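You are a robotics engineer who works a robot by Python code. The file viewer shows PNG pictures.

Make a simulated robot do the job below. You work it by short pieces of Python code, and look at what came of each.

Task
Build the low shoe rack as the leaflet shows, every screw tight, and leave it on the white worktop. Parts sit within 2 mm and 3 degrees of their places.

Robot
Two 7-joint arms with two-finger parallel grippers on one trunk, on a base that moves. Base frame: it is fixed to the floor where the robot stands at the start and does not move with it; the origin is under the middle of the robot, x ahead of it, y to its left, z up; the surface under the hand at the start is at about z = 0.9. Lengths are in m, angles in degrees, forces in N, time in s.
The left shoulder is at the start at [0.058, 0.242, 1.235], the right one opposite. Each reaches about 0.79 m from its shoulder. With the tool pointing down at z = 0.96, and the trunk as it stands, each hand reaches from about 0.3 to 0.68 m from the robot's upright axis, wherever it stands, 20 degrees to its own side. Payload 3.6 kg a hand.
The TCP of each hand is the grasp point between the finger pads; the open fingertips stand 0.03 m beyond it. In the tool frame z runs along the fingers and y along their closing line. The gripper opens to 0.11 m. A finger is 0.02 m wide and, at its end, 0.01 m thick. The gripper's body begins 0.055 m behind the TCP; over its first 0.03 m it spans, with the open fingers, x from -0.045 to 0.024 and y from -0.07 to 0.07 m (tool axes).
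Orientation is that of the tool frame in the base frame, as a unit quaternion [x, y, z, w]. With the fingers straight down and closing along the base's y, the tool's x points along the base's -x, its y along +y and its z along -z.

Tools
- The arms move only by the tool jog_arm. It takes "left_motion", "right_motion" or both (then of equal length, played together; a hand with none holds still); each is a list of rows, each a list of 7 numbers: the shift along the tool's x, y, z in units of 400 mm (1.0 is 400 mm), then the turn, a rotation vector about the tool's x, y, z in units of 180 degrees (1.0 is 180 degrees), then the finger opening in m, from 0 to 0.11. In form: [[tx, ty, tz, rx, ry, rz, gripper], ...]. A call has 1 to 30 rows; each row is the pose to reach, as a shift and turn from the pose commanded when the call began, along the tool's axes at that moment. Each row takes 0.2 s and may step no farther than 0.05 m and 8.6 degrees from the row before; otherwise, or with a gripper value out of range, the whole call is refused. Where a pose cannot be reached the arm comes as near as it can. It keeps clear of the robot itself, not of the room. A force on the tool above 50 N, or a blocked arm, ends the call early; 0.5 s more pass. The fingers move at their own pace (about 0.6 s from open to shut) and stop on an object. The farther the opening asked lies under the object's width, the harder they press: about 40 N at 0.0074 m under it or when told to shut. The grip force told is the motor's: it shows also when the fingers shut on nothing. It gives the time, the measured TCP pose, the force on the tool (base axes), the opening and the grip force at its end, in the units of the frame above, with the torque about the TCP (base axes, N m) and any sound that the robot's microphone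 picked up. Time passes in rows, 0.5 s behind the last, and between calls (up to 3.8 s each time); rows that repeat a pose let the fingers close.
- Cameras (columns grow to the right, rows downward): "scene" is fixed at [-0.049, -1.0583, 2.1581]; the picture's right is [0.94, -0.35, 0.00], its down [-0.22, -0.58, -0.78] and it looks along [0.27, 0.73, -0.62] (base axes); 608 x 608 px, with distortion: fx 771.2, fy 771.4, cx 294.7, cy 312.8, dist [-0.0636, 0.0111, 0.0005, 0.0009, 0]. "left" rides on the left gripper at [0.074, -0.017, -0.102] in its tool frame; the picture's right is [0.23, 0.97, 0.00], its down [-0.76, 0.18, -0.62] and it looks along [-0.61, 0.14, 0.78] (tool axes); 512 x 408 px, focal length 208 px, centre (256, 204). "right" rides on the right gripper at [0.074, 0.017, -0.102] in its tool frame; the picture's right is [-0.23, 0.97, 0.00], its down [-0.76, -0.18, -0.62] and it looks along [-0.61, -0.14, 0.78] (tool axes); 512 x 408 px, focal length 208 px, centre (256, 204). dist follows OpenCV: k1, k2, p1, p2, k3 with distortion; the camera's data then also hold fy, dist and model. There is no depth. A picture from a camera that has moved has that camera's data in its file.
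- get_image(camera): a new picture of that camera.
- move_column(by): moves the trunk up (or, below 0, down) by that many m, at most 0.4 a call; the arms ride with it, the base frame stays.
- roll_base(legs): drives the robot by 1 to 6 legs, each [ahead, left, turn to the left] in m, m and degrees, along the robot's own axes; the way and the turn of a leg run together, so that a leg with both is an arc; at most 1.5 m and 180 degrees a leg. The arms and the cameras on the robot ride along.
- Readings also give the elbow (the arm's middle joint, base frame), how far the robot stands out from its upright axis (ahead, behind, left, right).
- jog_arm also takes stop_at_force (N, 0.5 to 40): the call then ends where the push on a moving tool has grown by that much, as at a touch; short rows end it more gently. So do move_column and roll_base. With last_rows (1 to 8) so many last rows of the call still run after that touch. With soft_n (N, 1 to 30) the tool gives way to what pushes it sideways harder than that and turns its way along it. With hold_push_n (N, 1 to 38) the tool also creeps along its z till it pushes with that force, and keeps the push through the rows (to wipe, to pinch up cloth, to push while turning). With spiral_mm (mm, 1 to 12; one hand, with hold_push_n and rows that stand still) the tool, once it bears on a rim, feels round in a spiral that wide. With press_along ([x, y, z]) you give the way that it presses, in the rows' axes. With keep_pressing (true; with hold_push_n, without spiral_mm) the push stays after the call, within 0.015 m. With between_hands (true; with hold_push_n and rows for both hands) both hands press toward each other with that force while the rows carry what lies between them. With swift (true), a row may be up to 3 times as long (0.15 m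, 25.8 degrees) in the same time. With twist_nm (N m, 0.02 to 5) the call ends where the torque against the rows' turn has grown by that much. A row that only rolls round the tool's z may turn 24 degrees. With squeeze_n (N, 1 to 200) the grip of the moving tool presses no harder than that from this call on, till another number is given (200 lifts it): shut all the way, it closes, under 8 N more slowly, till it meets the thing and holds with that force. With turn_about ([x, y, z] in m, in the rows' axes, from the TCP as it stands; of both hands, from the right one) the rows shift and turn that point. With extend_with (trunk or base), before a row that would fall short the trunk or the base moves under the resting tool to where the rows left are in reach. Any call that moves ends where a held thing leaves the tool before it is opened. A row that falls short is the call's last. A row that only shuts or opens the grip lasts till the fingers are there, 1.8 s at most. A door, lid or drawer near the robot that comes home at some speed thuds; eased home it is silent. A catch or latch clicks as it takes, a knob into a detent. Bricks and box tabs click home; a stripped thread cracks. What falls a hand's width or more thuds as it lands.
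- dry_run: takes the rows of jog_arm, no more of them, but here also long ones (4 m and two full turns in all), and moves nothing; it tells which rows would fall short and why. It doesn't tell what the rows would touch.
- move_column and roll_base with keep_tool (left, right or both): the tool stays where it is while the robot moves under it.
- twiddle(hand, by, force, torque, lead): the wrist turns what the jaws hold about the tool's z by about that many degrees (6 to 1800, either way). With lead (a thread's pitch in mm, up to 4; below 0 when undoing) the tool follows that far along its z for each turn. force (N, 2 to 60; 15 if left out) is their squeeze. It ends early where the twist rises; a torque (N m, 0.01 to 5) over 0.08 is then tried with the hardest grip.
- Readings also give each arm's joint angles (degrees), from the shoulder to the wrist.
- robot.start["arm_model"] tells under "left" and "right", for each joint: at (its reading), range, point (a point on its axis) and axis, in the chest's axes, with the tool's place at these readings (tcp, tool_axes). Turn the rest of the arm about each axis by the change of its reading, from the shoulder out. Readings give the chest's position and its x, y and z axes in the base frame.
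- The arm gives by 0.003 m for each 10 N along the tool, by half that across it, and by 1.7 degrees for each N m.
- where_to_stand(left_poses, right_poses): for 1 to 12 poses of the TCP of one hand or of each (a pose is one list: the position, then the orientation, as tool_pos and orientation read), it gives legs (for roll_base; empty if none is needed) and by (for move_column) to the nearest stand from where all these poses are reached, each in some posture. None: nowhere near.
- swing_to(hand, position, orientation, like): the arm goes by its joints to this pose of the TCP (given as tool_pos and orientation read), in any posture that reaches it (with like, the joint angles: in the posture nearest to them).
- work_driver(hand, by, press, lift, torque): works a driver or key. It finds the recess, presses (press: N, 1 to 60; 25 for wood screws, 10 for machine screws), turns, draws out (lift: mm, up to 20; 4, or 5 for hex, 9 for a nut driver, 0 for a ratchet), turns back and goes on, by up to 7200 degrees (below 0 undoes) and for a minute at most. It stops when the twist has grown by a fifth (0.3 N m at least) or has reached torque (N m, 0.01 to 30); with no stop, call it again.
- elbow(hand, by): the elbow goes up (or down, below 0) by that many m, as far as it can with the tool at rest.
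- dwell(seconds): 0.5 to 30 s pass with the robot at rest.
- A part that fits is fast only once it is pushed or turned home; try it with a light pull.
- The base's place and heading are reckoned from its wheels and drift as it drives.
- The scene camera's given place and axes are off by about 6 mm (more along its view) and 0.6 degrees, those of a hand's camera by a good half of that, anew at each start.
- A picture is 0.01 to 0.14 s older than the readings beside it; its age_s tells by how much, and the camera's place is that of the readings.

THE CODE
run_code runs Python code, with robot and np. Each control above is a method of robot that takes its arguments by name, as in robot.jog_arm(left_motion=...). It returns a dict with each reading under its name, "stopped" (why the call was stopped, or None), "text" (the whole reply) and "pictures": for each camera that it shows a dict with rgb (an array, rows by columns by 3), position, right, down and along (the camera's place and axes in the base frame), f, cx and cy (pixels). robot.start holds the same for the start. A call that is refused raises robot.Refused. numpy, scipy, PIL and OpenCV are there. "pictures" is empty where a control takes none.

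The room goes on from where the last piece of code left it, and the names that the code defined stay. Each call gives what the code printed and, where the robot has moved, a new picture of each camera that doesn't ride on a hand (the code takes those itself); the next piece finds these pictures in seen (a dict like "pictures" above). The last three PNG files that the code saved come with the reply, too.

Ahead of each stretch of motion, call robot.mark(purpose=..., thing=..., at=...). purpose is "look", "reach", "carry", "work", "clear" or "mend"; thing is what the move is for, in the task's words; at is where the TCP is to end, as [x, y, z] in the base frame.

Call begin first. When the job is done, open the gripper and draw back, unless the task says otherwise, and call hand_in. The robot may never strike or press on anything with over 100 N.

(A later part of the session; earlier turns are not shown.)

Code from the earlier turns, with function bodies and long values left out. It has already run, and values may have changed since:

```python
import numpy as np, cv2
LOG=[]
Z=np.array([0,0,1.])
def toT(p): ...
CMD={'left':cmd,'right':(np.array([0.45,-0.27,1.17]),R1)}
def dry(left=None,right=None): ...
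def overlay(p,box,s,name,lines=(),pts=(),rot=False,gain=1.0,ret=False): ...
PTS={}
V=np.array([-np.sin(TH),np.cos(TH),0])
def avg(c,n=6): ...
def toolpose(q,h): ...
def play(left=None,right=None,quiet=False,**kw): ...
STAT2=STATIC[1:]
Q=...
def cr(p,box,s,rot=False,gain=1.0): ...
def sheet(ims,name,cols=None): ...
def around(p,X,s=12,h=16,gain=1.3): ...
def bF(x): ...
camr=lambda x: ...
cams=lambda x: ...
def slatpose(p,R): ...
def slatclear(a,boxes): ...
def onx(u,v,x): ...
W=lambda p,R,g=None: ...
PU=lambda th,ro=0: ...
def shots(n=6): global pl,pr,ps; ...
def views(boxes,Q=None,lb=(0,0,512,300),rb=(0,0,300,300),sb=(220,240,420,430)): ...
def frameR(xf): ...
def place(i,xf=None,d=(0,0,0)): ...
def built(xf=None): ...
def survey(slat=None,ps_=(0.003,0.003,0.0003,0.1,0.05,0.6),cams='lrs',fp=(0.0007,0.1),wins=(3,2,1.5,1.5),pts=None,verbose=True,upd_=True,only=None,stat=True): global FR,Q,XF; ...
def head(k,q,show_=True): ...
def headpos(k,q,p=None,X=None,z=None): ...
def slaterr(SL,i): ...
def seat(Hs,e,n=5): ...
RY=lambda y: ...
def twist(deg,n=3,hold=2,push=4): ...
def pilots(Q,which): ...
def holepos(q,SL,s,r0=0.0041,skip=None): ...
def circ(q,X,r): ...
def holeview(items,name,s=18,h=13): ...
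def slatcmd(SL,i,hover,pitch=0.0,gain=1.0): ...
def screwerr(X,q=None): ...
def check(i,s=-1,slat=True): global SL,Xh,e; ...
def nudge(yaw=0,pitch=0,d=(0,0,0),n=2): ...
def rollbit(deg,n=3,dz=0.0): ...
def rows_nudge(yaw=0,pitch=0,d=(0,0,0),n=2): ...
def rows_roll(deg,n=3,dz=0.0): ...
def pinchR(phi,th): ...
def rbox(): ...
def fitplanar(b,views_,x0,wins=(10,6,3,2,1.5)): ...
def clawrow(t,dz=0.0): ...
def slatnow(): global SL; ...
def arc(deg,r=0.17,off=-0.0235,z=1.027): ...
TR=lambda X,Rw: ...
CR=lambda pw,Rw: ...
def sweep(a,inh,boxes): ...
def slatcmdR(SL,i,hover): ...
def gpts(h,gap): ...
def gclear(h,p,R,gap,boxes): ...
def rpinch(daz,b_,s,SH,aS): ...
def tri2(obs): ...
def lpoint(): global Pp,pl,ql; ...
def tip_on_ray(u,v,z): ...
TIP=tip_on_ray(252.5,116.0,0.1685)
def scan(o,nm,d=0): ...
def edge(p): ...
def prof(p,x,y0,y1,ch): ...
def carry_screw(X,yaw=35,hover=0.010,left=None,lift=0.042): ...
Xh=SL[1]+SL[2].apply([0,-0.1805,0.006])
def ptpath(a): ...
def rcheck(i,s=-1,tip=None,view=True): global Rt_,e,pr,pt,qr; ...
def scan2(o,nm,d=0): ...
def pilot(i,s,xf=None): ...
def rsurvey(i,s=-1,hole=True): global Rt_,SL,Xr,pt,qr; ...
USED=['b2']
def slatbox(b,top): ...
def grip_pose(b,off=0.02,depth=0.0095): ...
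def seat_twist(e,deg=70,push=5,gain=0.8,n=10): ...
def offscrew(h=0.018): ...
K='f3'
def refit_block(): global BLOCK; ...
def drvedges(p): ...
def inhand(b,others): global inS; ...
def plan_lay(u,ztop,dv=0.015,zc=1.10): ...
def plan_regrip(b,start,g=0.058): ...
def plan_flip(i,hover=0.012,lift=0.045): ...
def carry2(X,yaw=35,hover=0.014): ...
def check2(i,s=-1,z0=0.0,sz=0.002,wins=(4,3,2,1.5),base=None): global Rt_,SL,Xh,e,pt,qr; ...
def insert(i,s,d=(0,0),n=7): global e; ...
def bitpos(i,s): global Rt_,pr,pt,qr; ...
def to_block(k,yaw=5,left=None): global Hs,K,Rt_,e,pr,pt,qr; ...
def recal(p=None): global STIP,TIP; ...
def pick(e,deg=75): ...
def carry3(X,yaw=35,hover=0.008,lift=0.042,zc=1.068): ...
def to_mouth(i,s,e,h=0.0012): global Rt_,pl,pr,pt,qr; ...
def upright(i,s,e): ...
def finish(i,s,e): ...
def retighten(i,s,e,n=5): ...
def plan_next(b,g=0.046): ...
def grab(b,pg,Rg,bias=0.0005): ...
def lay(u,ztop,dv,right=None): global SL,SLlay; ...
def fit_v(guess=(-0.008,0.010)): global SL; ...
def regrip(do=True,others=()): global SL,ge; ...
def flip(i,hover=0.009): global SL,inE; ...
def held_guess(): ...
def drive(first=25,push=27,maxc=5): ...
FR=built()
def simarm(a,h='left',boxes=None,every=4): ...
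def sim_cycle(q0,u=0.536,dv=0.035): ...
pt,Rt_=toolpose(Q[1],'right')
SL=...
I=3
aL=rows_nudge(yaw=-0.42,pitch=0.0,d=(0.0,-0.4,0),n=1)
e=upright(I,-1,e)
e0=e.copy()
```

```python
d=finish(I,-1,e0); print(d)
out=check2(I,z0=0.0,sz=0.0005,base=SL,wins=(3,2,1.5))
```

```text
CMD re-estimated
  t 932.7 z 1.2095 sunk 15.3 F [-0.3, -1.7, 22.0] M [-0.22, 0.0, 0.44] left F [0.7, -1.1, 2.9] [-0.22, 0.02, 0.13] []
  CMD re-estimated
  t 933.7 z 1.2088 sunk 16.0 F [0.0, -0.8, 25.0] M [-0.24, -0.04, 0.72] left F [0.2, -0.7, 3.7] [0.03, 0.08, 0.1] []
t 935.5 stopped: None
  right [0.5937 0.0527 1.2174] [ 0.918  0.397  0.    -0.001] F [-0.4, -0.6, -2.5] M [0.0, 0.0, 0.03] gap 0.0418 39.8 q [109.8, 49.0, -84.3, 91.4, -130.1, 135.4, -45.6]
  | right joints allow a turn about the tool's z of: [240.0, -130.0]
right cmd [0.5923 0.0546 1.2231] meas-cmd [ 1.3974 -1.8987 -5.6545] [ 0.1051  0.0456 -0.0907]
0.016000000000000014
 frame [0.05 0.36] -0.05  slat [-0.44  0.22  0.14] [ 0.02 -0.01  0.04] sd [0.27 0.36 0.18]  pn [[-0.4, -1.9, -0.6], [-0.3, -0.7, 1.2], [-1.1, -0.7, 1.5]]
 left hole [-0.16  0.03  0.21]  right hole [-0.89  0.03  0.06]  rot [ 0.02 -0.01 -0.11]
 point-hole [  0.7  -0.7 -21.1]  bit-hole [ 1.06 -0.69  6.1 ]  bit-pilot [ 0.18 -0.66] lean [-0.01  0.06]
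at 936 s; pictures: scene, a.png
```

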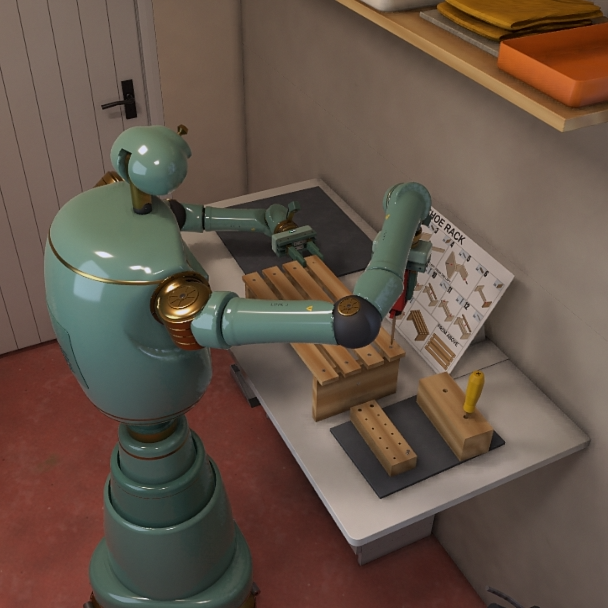

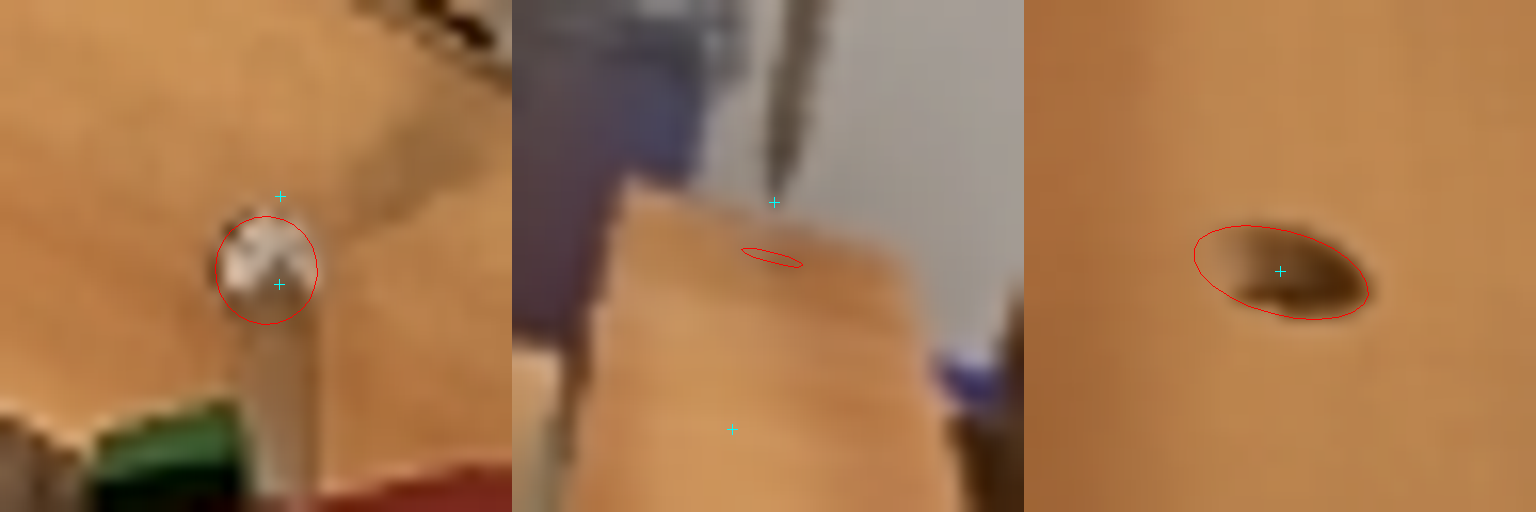

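```python
for n in ['DRV','LEAF','LEAF0','SHELF','TABLE','BLOCK']:
    b=globals()[n]; print(n,b[0],toT(b[1]).round(4),np.degrees(b[2].as_rotvec()).round(1))
for b in STAT2: print(b[0],toT(b[1]).round(4),np.degrees(b[2].as_rotvec()).round(1))
print({k:toT(v).round(4) for k,v in PTS.items()})
```

```text
DRV (0.07, 0.044, 0.16) [ 0.6643 -0.1327  1.056 ] [ 0.   0.  -1.2]
LEAF (0.004, 0.42, 0.3) [0.8077 0.1506 1.0385] [-1.7 30.   6.4]
LEAF0 (0.004, 0.42, 0.3) [0.7639 0.1684 1.0385] [-1.8 30.   6.6]
SHELF (0.4, 2.0, 0.03) [0.77  0.3   1.731] [0.  0.  6.8]
TABLE (0.6, 1.3, 0.03) [0.63   0.306  0.8865] [0.  0.  6.8]
BLOCK (0.06, 0.18, np.float64(0.036744892438904886)) [ 0.4965 -0.1476  0.9276] [0.  0.  4.5]
(np.float64(0.04056562942059617), np.float64(0.41860607242644204), np.float64(0.02428621204076003)) [0.5339 0.6509 0.9213] [0. 0. 4.]
(np.float64(0.04056562942059617), np.float64(0.41860607242644204), np.float64(0.02428621204076003)) [0.5899 0.6665 0.9213] [0.  0.  4.5]
(0.06, 0.18, np.float64(0.036744892438904886)) [ 0.4965 -0.1476  0.9276] [0.  0.  4.5]
(np.float64(0.06843820827546644), np.float64(0.18912342823418268), 0.072) [ 0.6597 -0.1755  0.9452] [0.  0.  1.2]
{'ab0': array([ 0.7697, -0.0309,  1.0401]), 'ab1': array([ 0.7773, -0.028 ,  1.052 ]), 'ab10': array([0.7842, 0.1219, 1.0701]), 'ab11': array([0.7726, 0.1582, 1.0529]), 'ab12': array([0.7769, 0.1653, 1.0595]), 'ab13': array([0.7803, 0.1913, 1.0663]), 'ab14': array([0.7812, 0.1997, 1.0678]), 'ab15': array([0.7956, 0.2204, 1.0938]), 'ab16': array([0.7938, 0.2317, 1.0924]), 'ab17': array([0.7729, 0.2324, 1.0555]), 'ab18': array([0.7698, 0.2636, 1.0502]), 'ab19': array([0.7595, 0.2874, 1.0346]), 'ab2': array([0.7618, 0.0077, 1.0262]), 'ab20': array([0.7725, 0.3056, 1.057 ]), 'ab21': array([0.7842, 0.3121, 1.0778]),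 'ab22': array([0.7622, 0.3248, 1.0387]), 'ab23': array([0.7738, 0.3647, 1.0593]), 'ab24': array([0.7755, 0.3701, 1.0637]), 'ab3': array([0.7653, 0.0126, 1.0333]), 'ab4': array([0.7662, 0.0196, 1.0349]), 'ab5': array([0.7649, 0.0217, 1.0329]), 'ab6': array([0.7987, 0.0724, 1.0931]), 'ab7': array([0.7717, 0.0974, 1.0481]), 'ab8': array([0.7742, 0.1065, 1.0523]), 'ab9': array([0.7855, 0.1127, 1.0729]), 'b1': array([ 0.5133, -0.1034,  0.9544]), 'b2': array([ 0.5112, -0.1329,  0.954 ]), 'b3': array([ 0.5098, -0.1631,  0.9541]), 'b4': array([ 0.5087, -0.1933,  0.9541]), 'b5': array([ 0.5074, -0.2231,  0.9544]), 'dw1': array([ 0.4875, -0.0682,  0.9588]), 'dw2': array([ 0.5175, -0.0694,  0.9589]), 'f1': array([ 0.483 , -0.1022,  0.9539]), 'f2': array([ 0.4812, -0.1319,  0.9546]), 'f3': array([ 0.4801, -0.1619,  0.9545]), 'f4': array([ 0.4789, -0.192 ,  0.9545]), 'f5': array([ 0.4786, -0.2218,  0.9547]), 'h1R': array([0.5251, 0.4705, 0.9333]), 'h2L': array([0.5975, 0.8473, 0.9333]), 'h2R': array([0.5828, 0.4866, 0.9333]), 'kBL': array([ 0.5176, -0.0739,  0.9459]), 'kBR': array([ 0.5172, -0.2534,  0.946 ]), 'kFL': array([ 0.4577, -0.0739,  0.9459]), 'kFR': array([ 0.4575, -0.253 ,  0.946 ]), 'lfBL': array([0.6861, 0.3669, 0.9123]), 'lfBR': array([ 0.6945, -0.0345,  0.9123]), 'lfTL': array([0.8329, 0.3799, 1.1648]), 'lfTR': array([ 0.8419, -0.0386,  1.1647]), 'lmFR': array([0.4855, 0.4363, 0.905 ]), 'mFL': array([ 0.4183, -0.0596,  0.9084]), 'mFR': array([ 0.4181, -0.2674,  0.9088]), 'h1L': array([0.5423, 0.831 , 0.9333]), 'hA': array([0.8167, 0.7741, 0.9279]), 'hB': array([0.7986, 0.5426, 0.9277])}
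at 936 s; pictures: none, as the robot has not moved
```

```python
to_block('b5',yaw=-30)
```

```text
clearance 0.006 17
t 939.5 stopped: None
  right [ 0.5337 -0.1638  1.1437] [ 0.98  -0.2    0.001 -0.001] F [-0.5, 0.9, -3.8] M [0.01, 0.02, 0.01] gap 0.0418 40.1 q [105.7, 82.6, -88.8, 99.0, -131.6, 126.5, 2.4]
  | right joints allow a turn about the tool's z of: [170.0, -170.0]
right cmd [ 0.5356 -0.163   1.1409] meas-cmd [-1.9311 -0.7693  2.8   ] [ 0.0893 -0.1352  0.0668]
  pose fix [ 0.4447 -0.4809  0.8444] [ 0.0018 -0.0027 -0.0037]
  edge -1.71 TIP [-0.0001  0.0002  0.1695]
  head b5 px [250.6  109.06] r 3.80 n 24 off [ 2.03 -1.29  0.03]
 tip-head [-2.84 -0.99 19.97]
at 939 s; pictures: scene, a.png
```

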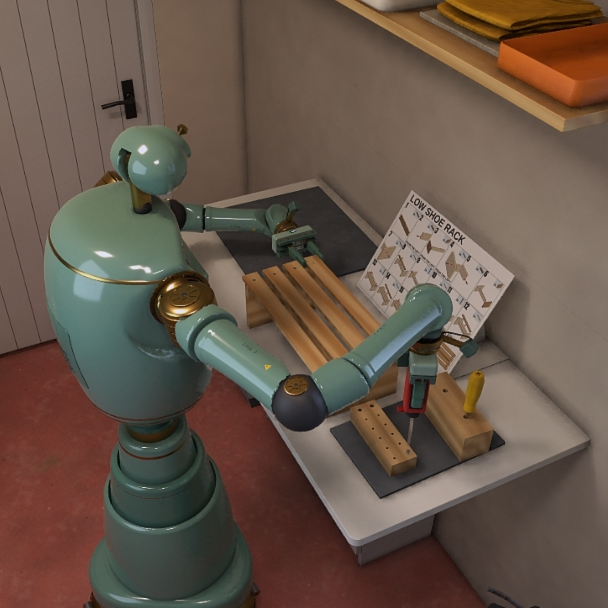

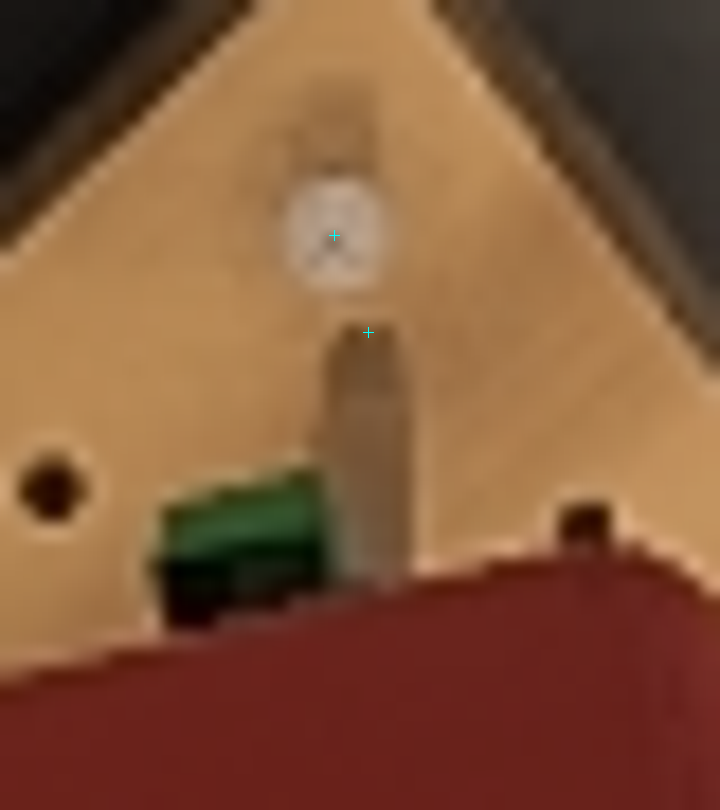

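```python
e=pick(e,deg=70)
```

```text
pose fix [ 1.3295 -0.4061  0.7965] [ 0.0016 -0.0068  0.0031]
tip - target [ 1.45 -1.16  3.49]
  CMD re-estimated
t 943.7 stopped: None
  right [ 0.5361 -0.1612  1.1205] [0.917 0.398 0.002 0.003] F [0.6, 0.2, 3.7] M [-0.04, -0.07, 0.03] gap 0.0418 40.0 q [102.8, 82.9, -89.8, 99.9, -129.0, 120.3, -63.4]
  | right joints allow a turn about the tool's z of: [240.0, -110.0]
right cmd [ 0.5357 -0.1613  1.1189] meas-cmd [0.4034 0.1369 1.562 ] [-0.2244 -0.3471  0.0601]
  pose fix [ 0.5861 -1.3718  1.5547] [ 0.0039 -0.0031  0.0832]
tip - target [ 0.11  0.72 -2.63]
at 945 s; pictures: scene, a.png
```

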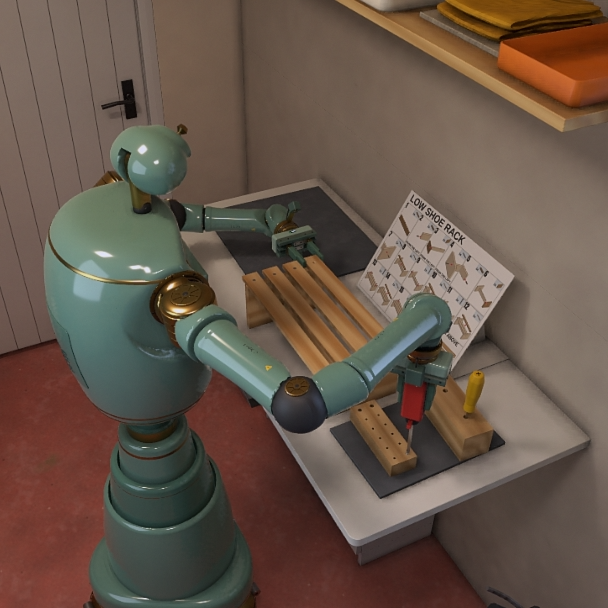

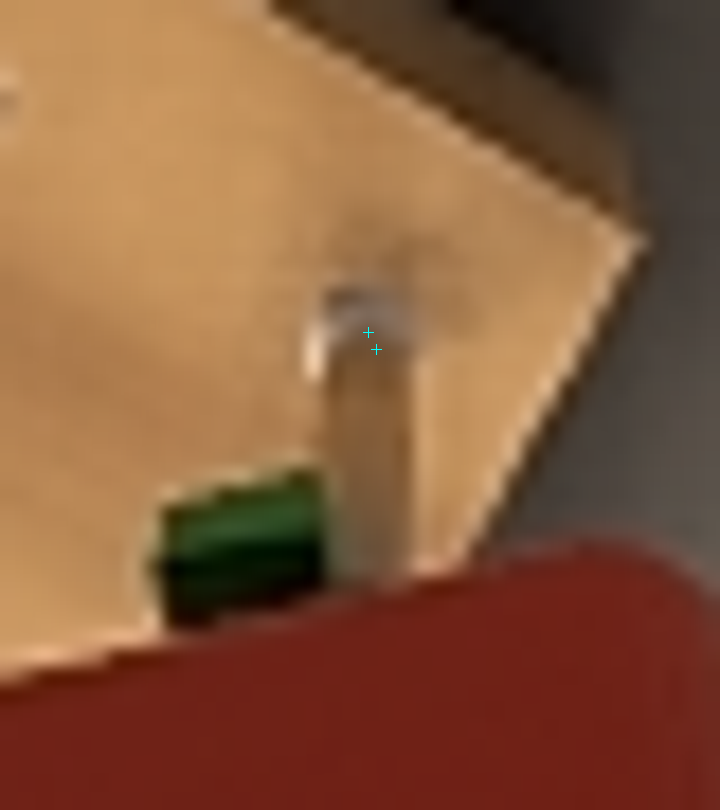

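```python
USED.append(K)
aR=carry3(pilot(I,1)+Z*0.012+V*0.0015,yaw=40)
r=dry(right=aR)
if 'every row is in reach' in r['text']:
    robot.mark(purpose='carry',thing='30 mm screw to the left hole of slat 4',at=[float(x) for x in aR[-1][0]])
    play(right=aR)
    out=check2(I,s=1,z0=0,sz=0.0005,base=SL,wins=(2,1.5,1.5))
```

```text
screw clearance 0.016 26
every row is in reach
t 952.9 stopped: None
  right [0.5553 0.4131 1.2459] [0.918 0.397 0.001 0.002] F [0.0, -1.0, -3.5] M [0.02, -0.02, -0.02] gap 0.0418 40.0 q [112.7, -10.8, -81.6, 48.4, -129.1, 132.8, -26.4]
  | right joints allow a turn about the tool's z of: [210.0, -150.0]
right cmd [0.5536 0.4135 1.2475] meas-cmd [ 1.6795 -0.4128 -1.5624] [-0.1647 -0.1962 -0.0907]
 frame [ 0.22 -0.19] -0.042  slat [ 0.28 -0.19  0.11] [ 0.02  0.02 -0.09] sd [0.28 0.37 0.16]  pn [[-0.1, -0.9, 0.4], [0.9, -0.4, 1.2], [-1.1, -1.1, 1.7]]
 left hole [0.06 0.09 0.18]  right hole [-0.98  0.09  0.04]  rot [ 0.02  0.02 -0.17]
 point-hole [ 2.67 -0.94  6.88]  bit-hole [ 2.93 -0.88 34.08]  bit-pilot [ 3.12 -0.79] lean [ 0.21 -0.05]
at 953 s; pictures: scene, a.png
```

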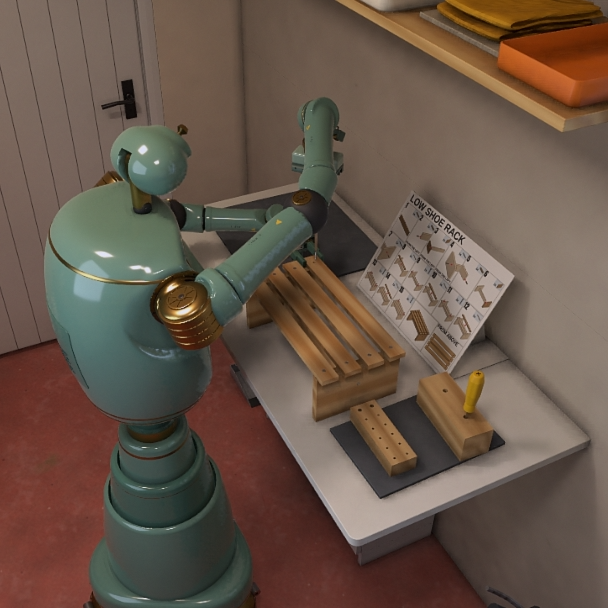

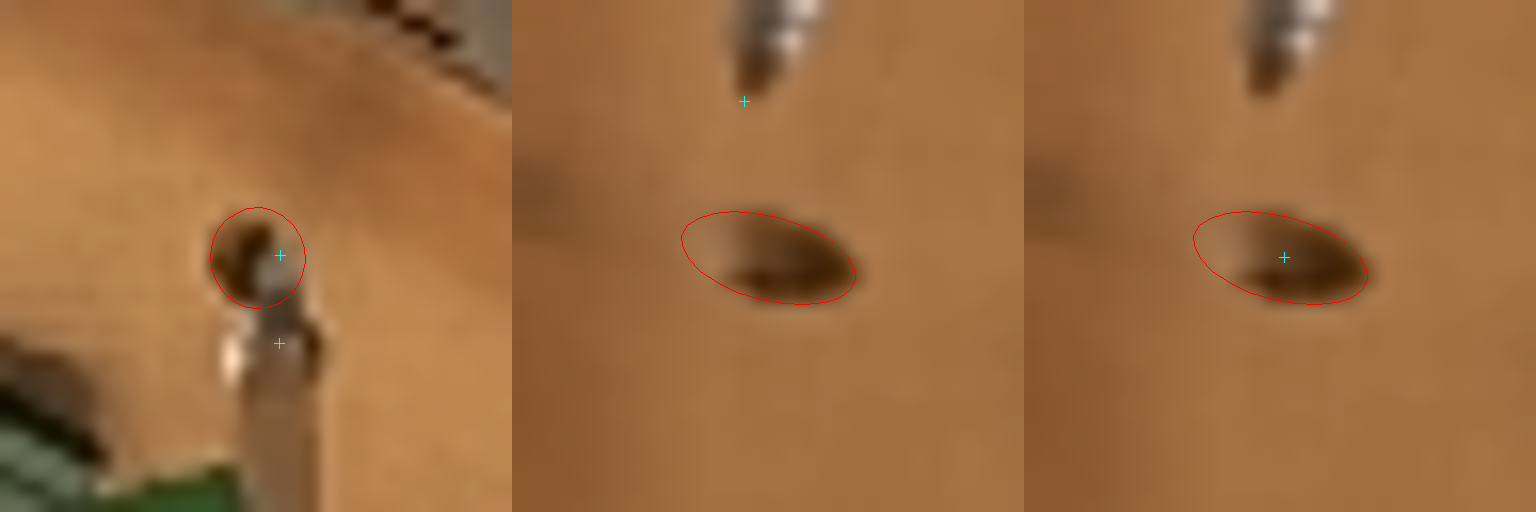

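```python
e=to_mouth(I,1,e*[0.85,0.85,1])
```

```text
pose fix [-0.016  -0.8436  1.6449] [-0.0078  0.0263  0.0529]
 point-hole [-0.08 -0.09  2.07]
at 954 s; pictures: scene, b.png
```

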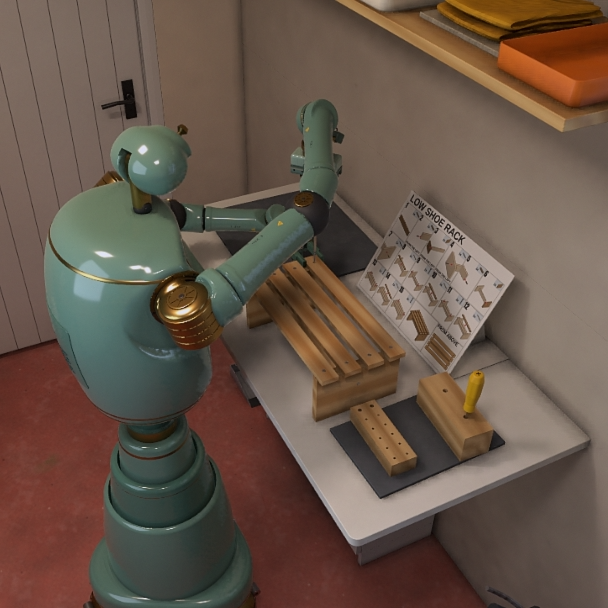

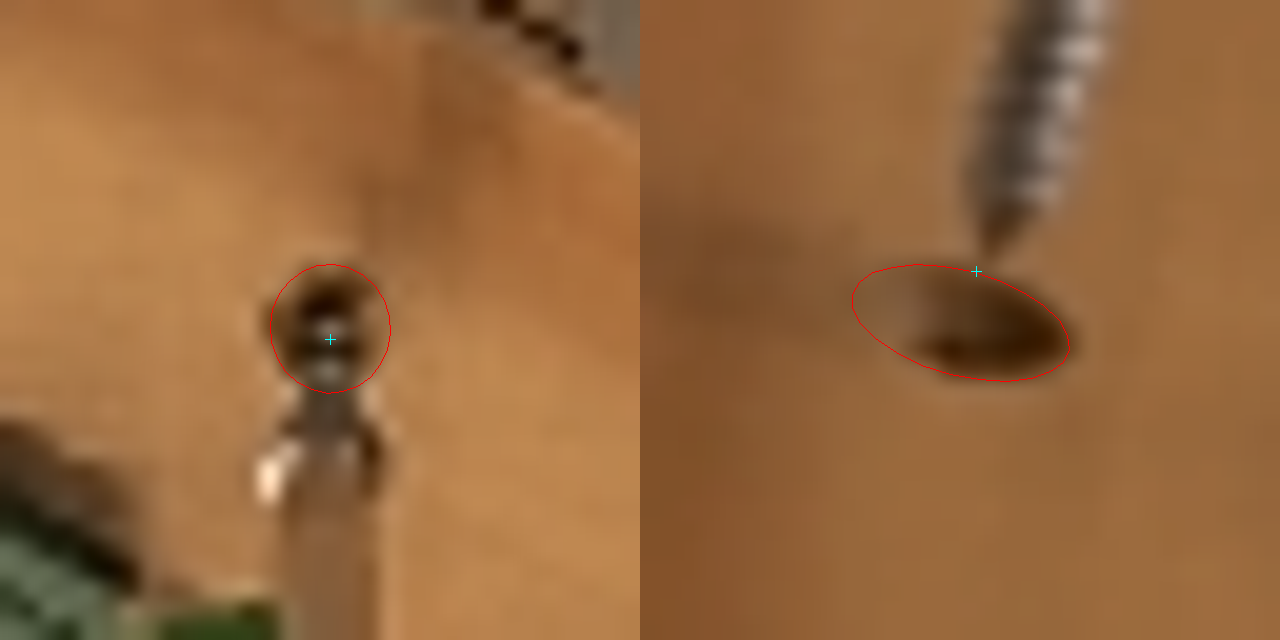

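```python
e=insert(I,1,(0.0,0.0))
pl=avg('left',4); holeview([(dict(Q[0],rgb=pl['rgb']),pilot(I,1)+Z*0.018,[pt+Rt_.apply(TIP)])],'b.png',s=14,h=28)
```

```text
None [-0.3, 1.1, -3.0]
  CMD re-estimated
t 956.4 stopped: None
  right [0.5511 0.414  1.2249] [ 0.918  0.397  0.003 -0.001] F [-0.3, 0.8, 3.1] M [0.13, -0.02, 0.03] gap 0.0418 39.8 q [109.4, -8.7, -80.7, 54.0, -129.8, 130.3, -21.7]
  | right joints allow a turn about the tool's z of: [210.0, -150.0]
right cmd [0.5518 0.4121 1.2234] meas-cmd [-0.6511  1.8654  1.5364] [ 0.2418 -0.2698 -0.0907]
  pose fix [ 1.0797 -0.4555  1.2345] [-0.0158 -0.0129  0.0085]
 bit over slat top, from pilot [-0.22 -0.53 12.72] lean [0.15 0.29]
at 956 s; pictures: scene, a.png, b.png
```

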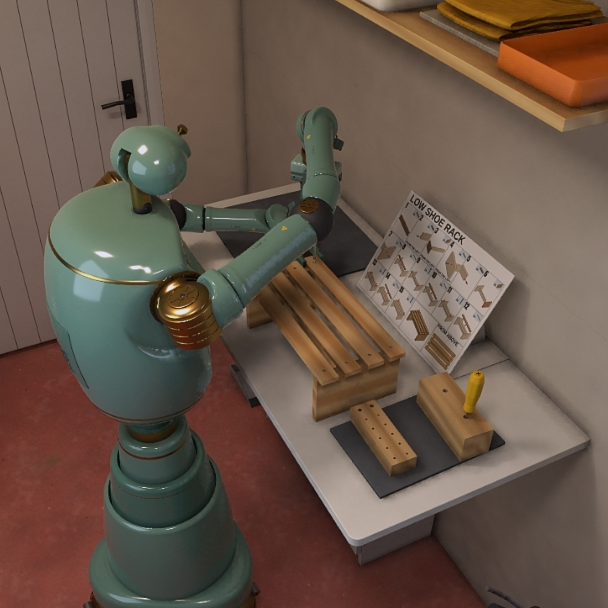

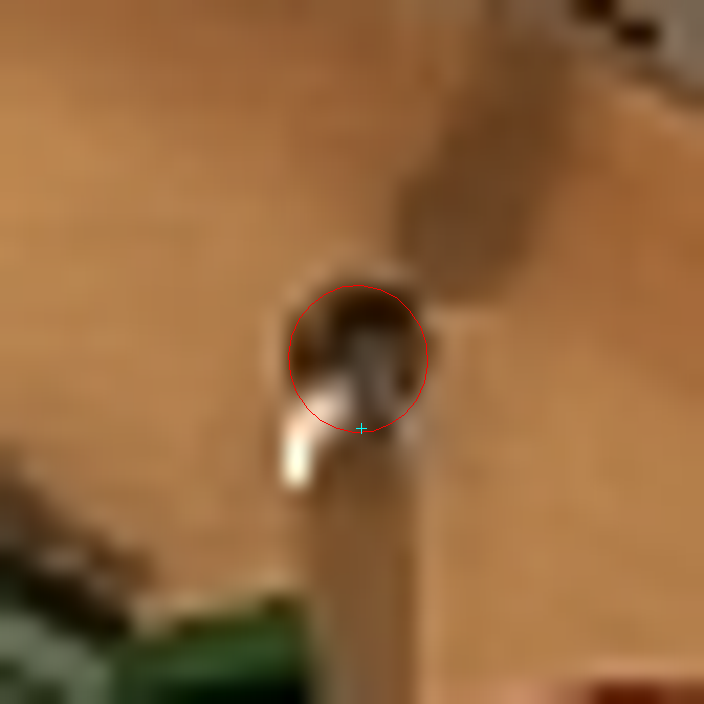

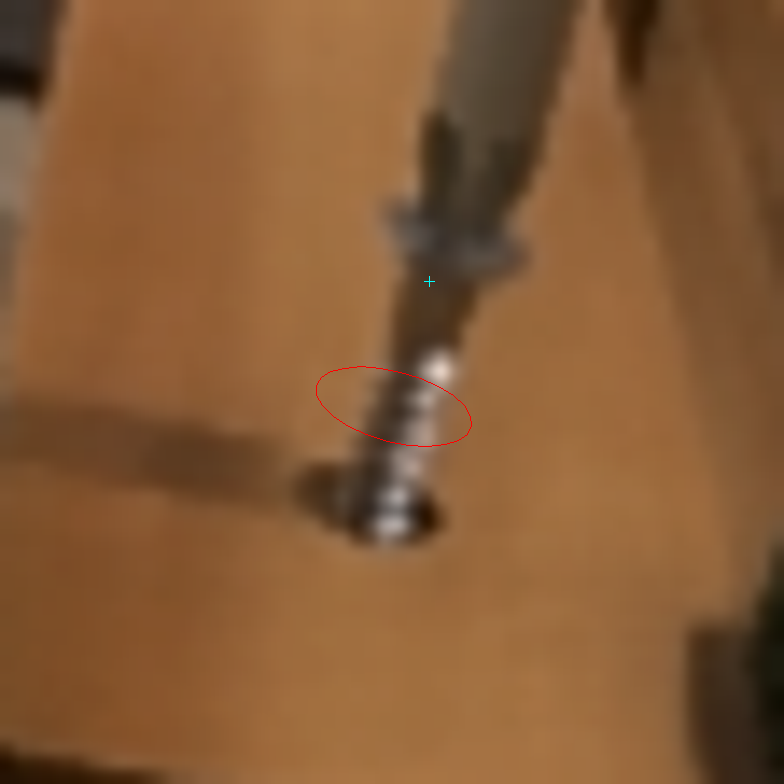

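```python
d=finish(I,1,e); print(d)
out=check2(I,s=1,z0=0.0,sz=0.0005,base=SL,wins=(2,1.5,1.5))
views([SL]+FR,Q,lb=(60,0,460,260),rb=(56,0,456,260),sb=(220,240,420,430)) if False else overlay(Q[0],(200,120,460,260),5,'b.png',gain=1.0)
```

```text
CMD re-estimated
  t 961.8 z 1.2099 sunk 15.0 F [2.1, 0.6, 22.3] M [0.15, -0.29, 0.41] left F [2.5, 0.2, 3.3] [-0.09, 0.15, 0.28] []
  CMD re-estimated
  t 962.7 z 1.2092 sunk 15.7 F [1.7, 1.8, 23.7] M [0.1, -0.28, 0.58] left F [4.1, -0.2, 2.2] [-0.3, 0.05, -0.1] []
t 963.7 stopped: None
  right [0.5506 0.4117 1.2181] [0.918 0.397 0.002 0.001] F [0.0, -1.1, -3.5] M [0.01, 0.01, -0.03] gap 0.0418 40.5 q [109.0, -8.4, -81.3, 55.1, -129.2, 129.7, -20.7]
  | right joints allow a turn about the tool's z of: [210.0, -150.0]
right cmd [0.5501 0.4118 1.2235] meas-cmd [ 0.5125 -0.0862 -5.3911] [-0.014  -0.2558 -0.0907]
0.015700000000000047
 frame [-0.1  -0.15] -0.04  slat [ 0.07 -0.21  0.07] [-0.02  0.02 -0.02] sd [0.28 0.36 0.17]  pn [[0.6, -0.9, -0.4], [0.8, -1.6, 1.6], [-1.2, -1.3, 1.8]]
 left hole [0.16 0.08 0.  ]  right hole [-0.75  0.08  0.14]  rot [-0.02  0.02 -0.14]
 point-hole [ -2.51  -1.55 -20.09]  bit-hole [-2.25 -1.46  7.11]  bit-pilot [-1.96 -1.38] lean [ 0.2  -0.11]
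at 964 s; pictures: scene, a.png, b.png
```

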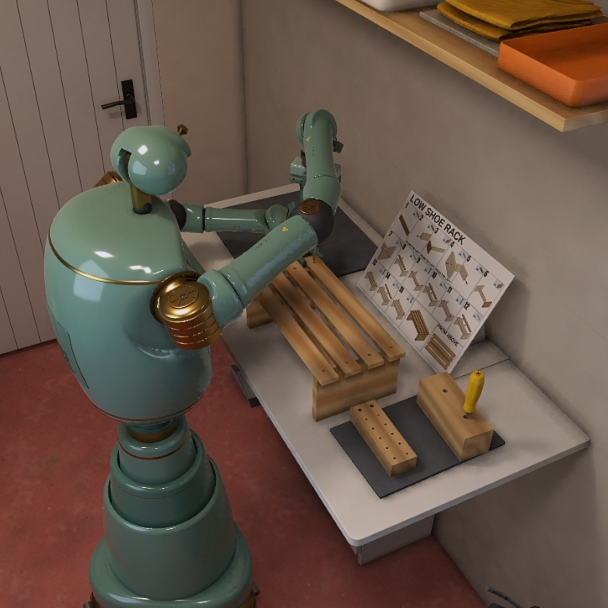

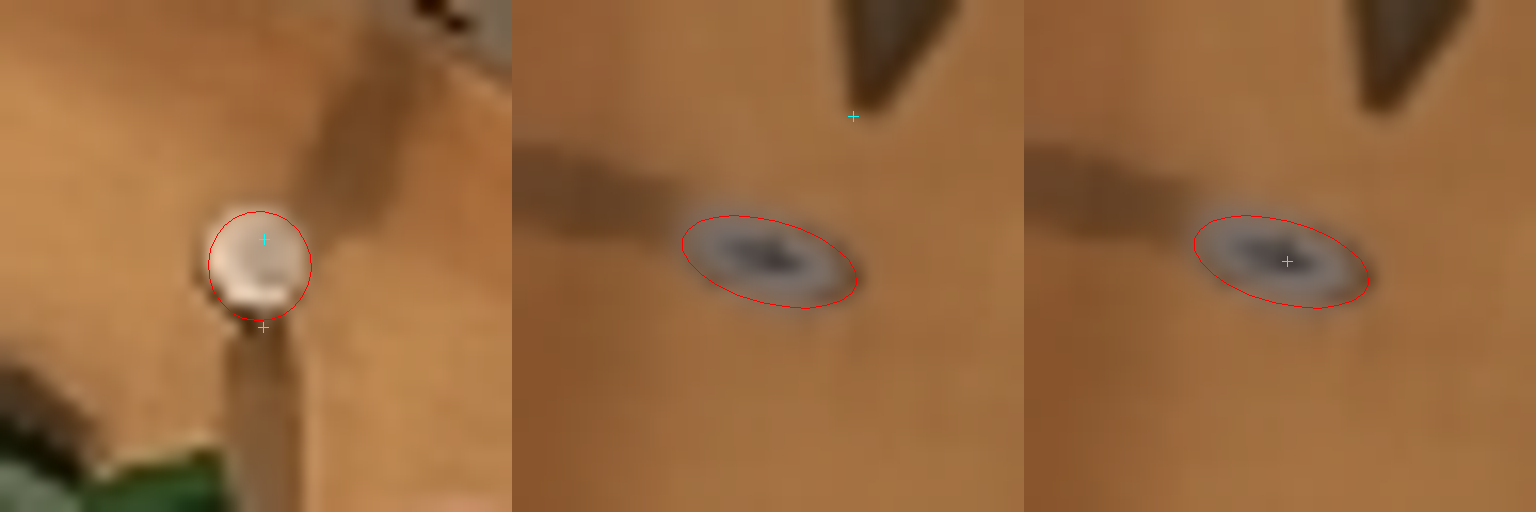

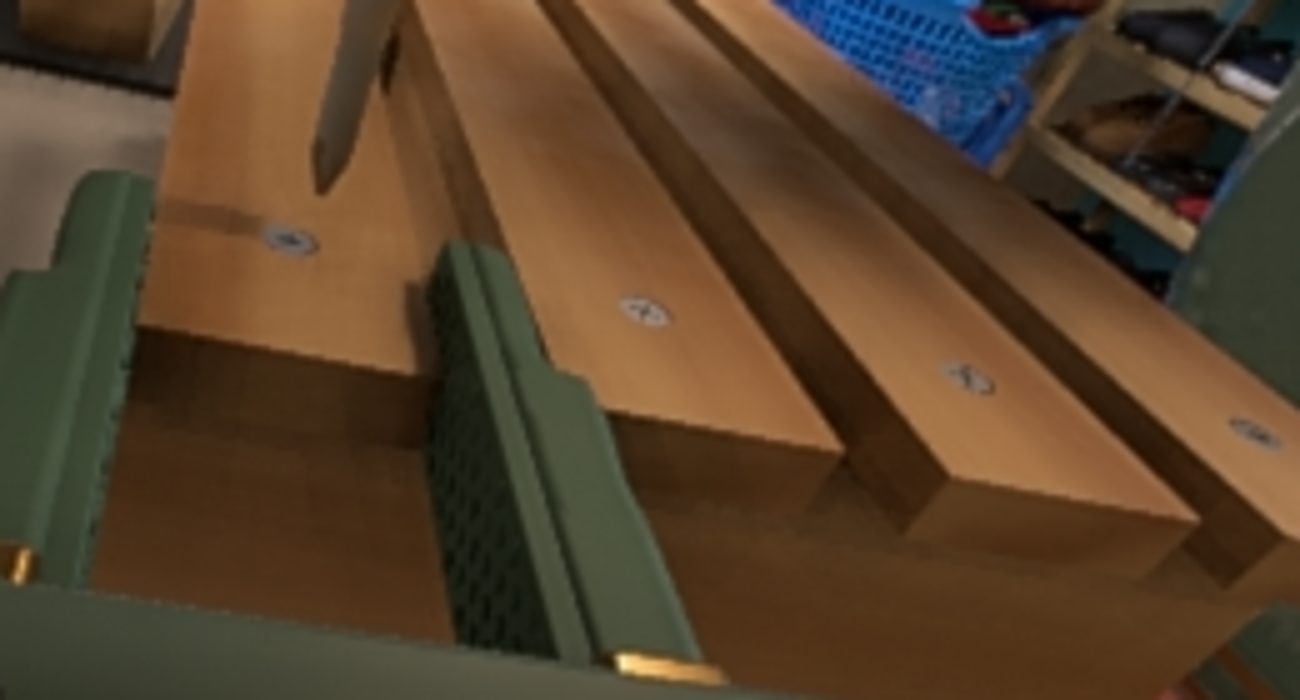

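```python
for x in LOG:
    if 'right_wrist_force' in x and (np.linalg.norm(x['right_wrist_force'])>15 or 'turned' in x['text'] or 'heard' in x['text']):
        ex=[l for l in x['text'].split('\n') if l.startswith(('heard','stopped')) or 'turned' in l]
        print(x['time'],x['right_tool_pos'],x['right_wrist_force'],x['right_moment'],'L',x['left_moment'],[s[:200] for s in ex])
print(LOG[-2]['text'])
```

```text
187.5 [0.4877, -0.0521, 1.1427] [-0.4, 0.5, -3.7] [-0.01, 0.01, -0.03] L [0.04, 0.02, 0.02] ['turned: 0.0']
226.5 [0.4754, 0.238, 1.4329] [-0.2, 1.7, -3.1] [0.12, 0.02, 0.01] L [-0.11, -0.16, -0.06] ['turned: 0.0', 'stopped: the bit climbs out: the screw is home, or wants a harder push']
245.7 [0.4464, 0.2571, 1.305] [0.1, -1.6, 21.4] [-0.04, -0.01, 0.05] L [-0.22, 0.11, -0.04] []
248.4 [0.4445, 0.2561, 1.3036] [4.2, -2.1, 40.2] [-0.07, -0.09, 0.04] L [-0.16, 0.06, -0.02] []
249.2 [0.4449, 0.2564, 1.3013] [1.9, -1.9, 48.6] [-0.01, -0.04, 0.03] L [-0.19, 0.12, -0.07] []
378.6 [0.5058, -0.0815, 1.1486] [-0.9, 0.6, -3.8] [-0.02, 0.0, -0.01] L [-0.02, -0.05, 0.02] ['turned: 0.0', 'stopped: nothing hangs on the bit']
421.1 [0.4513, 0.2499, 1.4451] [-0.8, -0.7, -3.1] [0.01, -0.02, 0.01] L [0.02, -0.01, -0.05] ['turned: 0.0', 'stopped: the driver has come to a stand: the screw is home, or wants a harder push']
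510.3 [0.4221, 0.0323, 1.2009] [-0.7, -0.4, -3.7] [-0.01, 0.1, 0.27] L [-0.18, -0.04, -0.08] ['heard: click', 'turned: 0.0', 'stopped: the twist has grown']
525.9 [0.4217, 0.0346, 1.2042] [0.4, -0.7, -1.4] [-0.05, 0.01, 0.03] L [-0.07, 0.03, -0.03] ['heard: click']
609.6 [0.4265, 0.0331, 1.2294] [0.0, 1.8, 19.0] [0.33, -0.18, -0.01] L [0.18, 0.08, 0.08] []
643.2 [0.4222, 0.0341, 1.2201] [-0.7, -0.7, 19.6] [-0.28, 0.07, 0.22] L [0.18, 0.07, 0.01] []
675.2 [0.4225, 0.0307, 1.2125] [0.1, 0.0, -3.2] [0.03, -0.01, -0.02] L [0.13, 0.04, 0.01] ['turned: 0.0', 'stopped: the driver has come to a stand: the screw is home, or wants a harder push']
687.9 [0.3827, 0.3894, 1.2156] [0.7, -0.7, 17.6] [-0.05, -0.12, 0.32] L [0.0, 0.01, 0.01] []
689.2 [0.3823, 0.3884, 1.2128] [0.6, 0.6, 19.4] [0.06, -0.04, 0.35] L [-0.01, -0.01, -0.01] []
690.5 [0.3825, 0.3878, 1.2094] [0.5, -0.1, 19.2] [0.05, -0.15, 0.39] L [-0.02, -0.03, 0.02] []
691.8 [0.3817, 0.3888, 1.2086] [1.2, 0.7, 20.4] [0.05, -0.13, 0.51] L [-0.01, 0.02, 0.01] []
696.4 [0.3804, 0.3888, 1.2098] [0.4, -2.3, 24.8] [-0.26, -0.11, 0.65] L [-0.02, 0.03, -0.02] []
697.5 [0.3806, 0.3889, 1.2096] [1.1, -1.8, 26.5] [-0.28, -0.09, 0.1] L [-0.04, 0.01, 0.0] []
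753.4 [0.4818, 0.0425, 1.2134] [0.8, -0.8, 21.2] [-0.1, -0.08, 0.38] L [0.09, 0.05, 0.04] []
754.5 [0.482, 0.0431, 1.2107] [1.0, -1.4, 19.9] [-0.3, -0.16, 0.44] L [0.09, 0.05, 0.01] []
755.5 [0.4815, 0.043, 1.2091] [1.4, -0.8, 21.9] [-0.35, -0.12, 0.47] L [0.26, 0.12, -0.07] []
756.5 [0.4811, 0.0428, 1.2089] [1.1, -1.5, 23.5] [-0.38, -0.13, 0.69] L [0.11, 0.05, -0.1] []
785.1 [0.4414, 0.4009, 1.2124] [0.8, 0.4, 18.6] [-0.01, -0.14, 0.36] L [-0.08, 0.06, -0.15] []
786.2 [0.4407, 0.4014, 1.2115] [1.5, -0.9, 22.2] [-0.04, -0.1, 0.55] L [-0.22, -0.02, -0.08] []
787.3 [0.44, 0.4004, 1.209] [1.1, -1.3, 23.0] [-0.06, -0.17, 0.62] L [-0.32, -0.06, -0.1] []
790.4 [0.4412, 0.4017, 1.2088] [1.1, -0.9, 25.9] [-0.13, -0.28, 0.73] L [-0.09, 0.02, -0.17] []
838.3 [0.5377, 0.0492, 1.2101] [-0.6, -1.7, 21.7] [-0.36, 0.09, 0.42] L [0.03, 0.1, 0.0] []
839.5 [0.5371, 0.0493, 1.209] [-0.5, -1.2, 23.3] [-0.28, 0.06, 0.63] L [0.05, 0.13, 0.09] []
840.3 [0.5371, 0.0497, 1.209] [-0.7, -1.6, 23.3] [-0.36, 0.03, 0.55] L [0.06, 0.16, 0.01] []
841.3 [0.5382, 0.0507, 1.2087] [0.0, -3.6, 25.9] [-0.42, 0.05, 0.63] L [0.07, 0.13, 0.0] []
869.9 [0.497, 0.4068, 1.2103] [-0.7, 0.4, 21.7] [-0.08, 0.06, 0.41] L [-0.05, 0.1, -0.34] []
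870.9 [0.4971, 0.4079, 1.2081] [0.2, -1.0, 23.0] [-0.15, -0.01, 0.63] L [-0.08, 0.11, -0.03] []
932.7 [0.5929, 0.0547, 1.2095] [-0.3, -1.7, 22.0] [-0.22, 0.0, 0.44] L [-0.22, 0.02, 0.13] []
933.7 [0.5926, 0.0548, 1.2088] [0.0, -0.8, 25.0] [-0.24, -0.04, 0.72] L [0.03, 0.08, 0.1] []
961.8 [0.5501, 0.4118, 1.2099] [2.1, 0.6, 22.3] [0.15, -0.29, 0.41] L [-0.09, 0.15, 0.28] []
962.7 [0.5509, 0.4127, 1.2092] [1.7, 1.8, 23.7] [0.1, -0.28, 0.58] L [-0.3, 0.05, -0.1] []
time: 962.7
left_tool_pos: [0.5486, 0.4467, 1.0396]
left_orientation: [0.524, -0.468, 0.53, 0.474]
left_wrist_force: [4.1, -0.2, 2.2]
left_mean force: [3.48, 0.35, 2.14]
left_moment: [-0.3, 0.05, -0.1]
left_finger_gap: 0.0391
left_finger_force: 39.9
left_joint angles: [43.4, 36.8, -46.9, 78.8, -58.3, 75.1, -114.1]
left_elbow: [0.2498, 0.7111, 1.0669]
right_tool_pos: [0.5509, 0.4127, 1.2092]
right_orientation: [0.914, 0.406, 0.01, 0.0]
right_wrist_force: [1.7, 1.8, 23.7]
right_mean force: [1.24, 0.61, 21.84]
right_moment: [0.1, -0.28, 0.58]
right_finger_gap: 0.0418
right_finger_force: 40.0
right_joint angles: [107.3, -7.7, -80.6, 57.3, -130.3, 128.0, -19.7]
right_elbow: [0.4431, 0.1506, 1.332]
right joints allow a turn about the tool's z of: [200.0, -160.0]
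trunk travel left (down, up): [-0.374, 0.389]
robot x, y, heading: [0.075, 0.274, 7.3]
stands out: [0.58, 0.287, 0.49, 0.302]
chest position: [0.1058, 0.2786, 1.2632]
chest axes: [[0.9879, 0.1284, -0.0874], [-0.1289, 0.9917, 0.0], [0.0866, 0.0112, 0.9962]]
at 964 s; pictures: none, as the robot has not moved
```

```python
e=bitpos(I,1); print(retighten(I,1,e))
for x in LOG:
    if x.get('time') in (226.5,421.1,675.2): print('\n'.join(l for l in x['text'].split('\n') if not l.startswith(('left_','chest','stands','robot','trunk','right_j','right_e')))); print()
```

```text
pose fix [ 1.1707 -1.8682  1.9356] [-0.0276 -0.0072  0.0605]
 bit over slat top, from pilot [-1.89 -1.49  7.38] lean [ 0.19 -0.05]
  pose fix [ 2.1421 -1.5901  0.3319] [ 0.0188 -0.0308  0.031 ]
 bit over slat top, from pilot [1.65 1.37 2.73] lean [ 0.11 -0.14]
False
time: 226.5
right_tool_pos: [0.4754, 0.238, 1.4329]
right_orientation: [0.994, -0.112, 0.008, -0.005]
right_wrist_force: [-0.2, 1.7, -3.1]
right_moment: [0.12, 0.02, 0.01]
right_finger_gap: 0.042
right_finger_force: 40.0
turned: 0.0
stopped: the bit climbs out: the screw is home, or wants a harder push

time: 421.1
right_tool_pos: [0.4513, 0.2499, 1.4451]
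right_orientation: [0.995, -0.103, 0.008, -0.001]
right_wrist_force: [-0.8, -0.7, -3.1]
right_moment: [0.01, -0.02, 0.01]
right_finger_gap: 0.0417
right_finger_force: 39.8
turned: 0.0
stopped: the driver has come to a stand: the screw is home, or wants a harder push

time: 675.2
right_tool_pos: [0.4225, 0.0307, 1.2125]
right_orientation: [0.62, 0.785, 0.004, 0.0]
right_wrist_force: [0.1, 0.0, -3.2]
right_moment: [0.03, -0.01, -0.02]
right_finger_gap: 0.0418
right_finger_force: 39.6
turned: 0.0
stopped: the driver has come to a stand: the screw is home, or wants a harder push
at 965 s; pictures: scene, a.png
```

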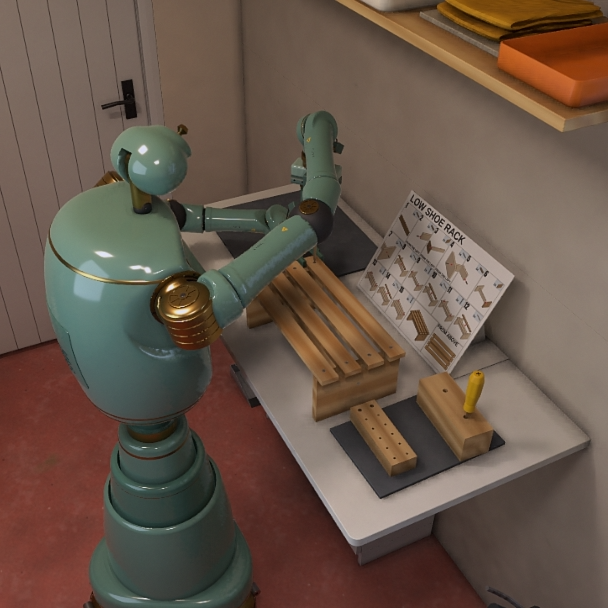

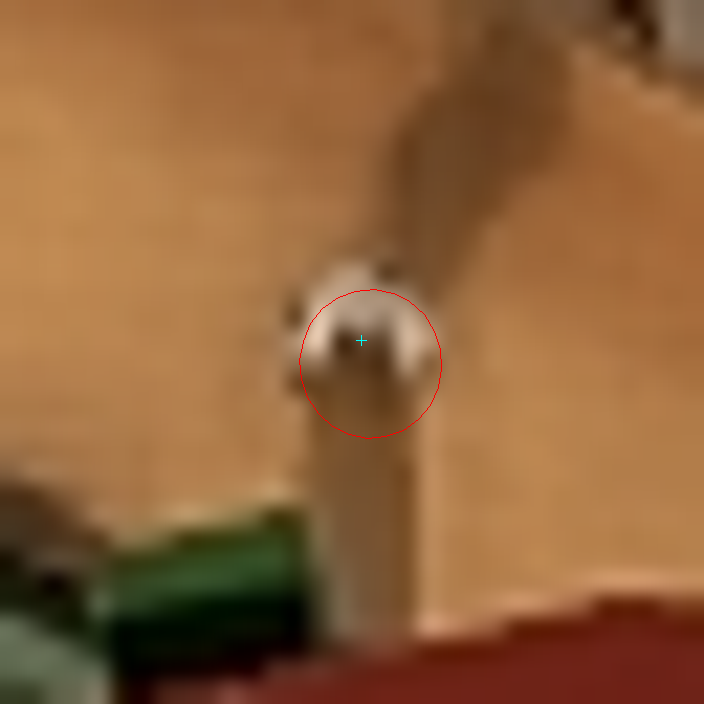

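```python
out=check2(I,s=1,z0=0.0,sz=0.0005,base=SL,wins=(2,1.5,1.5))
pt,Rt_=toolpose(Q[1],'right'); Pt=pt+Rt_.apply(TIP)
holeview([(Q[1],Xh,[Pt]),(Q[0],Xh,[Pt,Xh+Z*(Pt-Xh)[2]])],'a.png',s=22,h=16)
```

```text
frame [-0.09 -0.1 ] 0.004  slat [-0.05 -0.04  0.09] [-0.02  0.01 -0.04] sd [0.29 0.36 0.17]  pn [[0.5, -0.9, -0.4], [1.8, -1.6, 0.1], [-1.2, -1.2, 1.7]]
 left hole [0.35 0.14 0.04]  right hole [-0.86  0.14  0.15]  rot [-0.02  0.01 -0.19]
 point-hole [  0.82   1.17 -24.7 ]  bit-hole [1.13 1.29 2.5 ]  bit-pilot [1.61 1.43] lean [ 0.1  -0.19]
at 965 s; pictures: a.png
```

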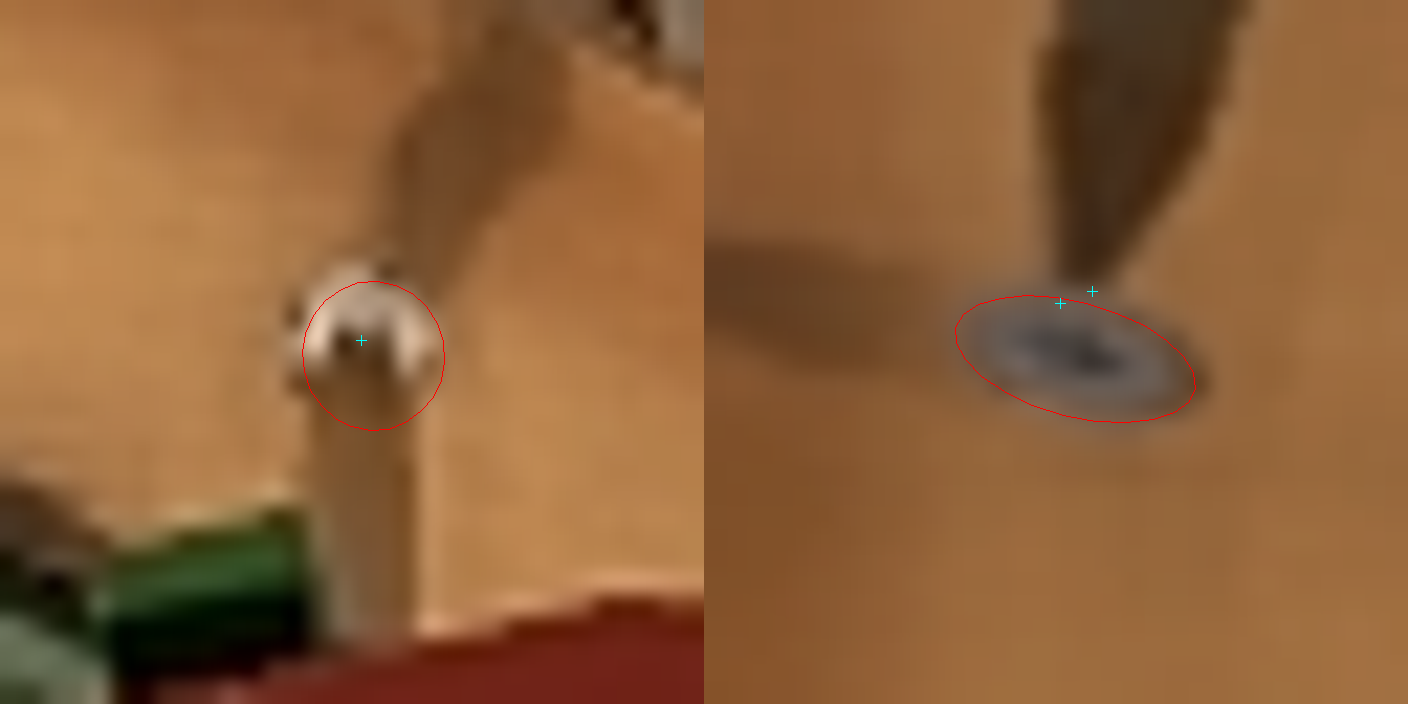

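```python
robot.mark(purpose='work',thing='tighten left screw of slat 4',at=[float(x) for x in CMD['right'][0]-Z*0.005])
for k in range(3):
    p0,R0=CMD['right']
    r=play(right=[(p0,R0,0.0)]*(6 if k==0 else 2),hold_push_n=28,quiet=True)
    print('  t',r['time'],r['right_tool_pos'],'F',r['right_wrist_force'],'M',r['right_moment'],'left',r['left_moment'],[l for l in r['text'].split('\n') if l.startswith(('heard','stopped'))])
    if r['right_moment'][2]>0.62 or r['right_tool_pos'][2]>1.2105: break
pl=avg('left',4); holeview([(dict(Q[0],rgb=pl['rgb']),Xh,[])],'a.png',s=22,h=16)
```

```text
CMD re-estimated
  t 965.9 [0.5518, 0.413, 1.208] F [0.2, 0.2, 23.7] M [0.02, -0.09, 0.65] left [-0.16, 0.23, 0.44] []
at 966 s; pictures: scene, a.png
```

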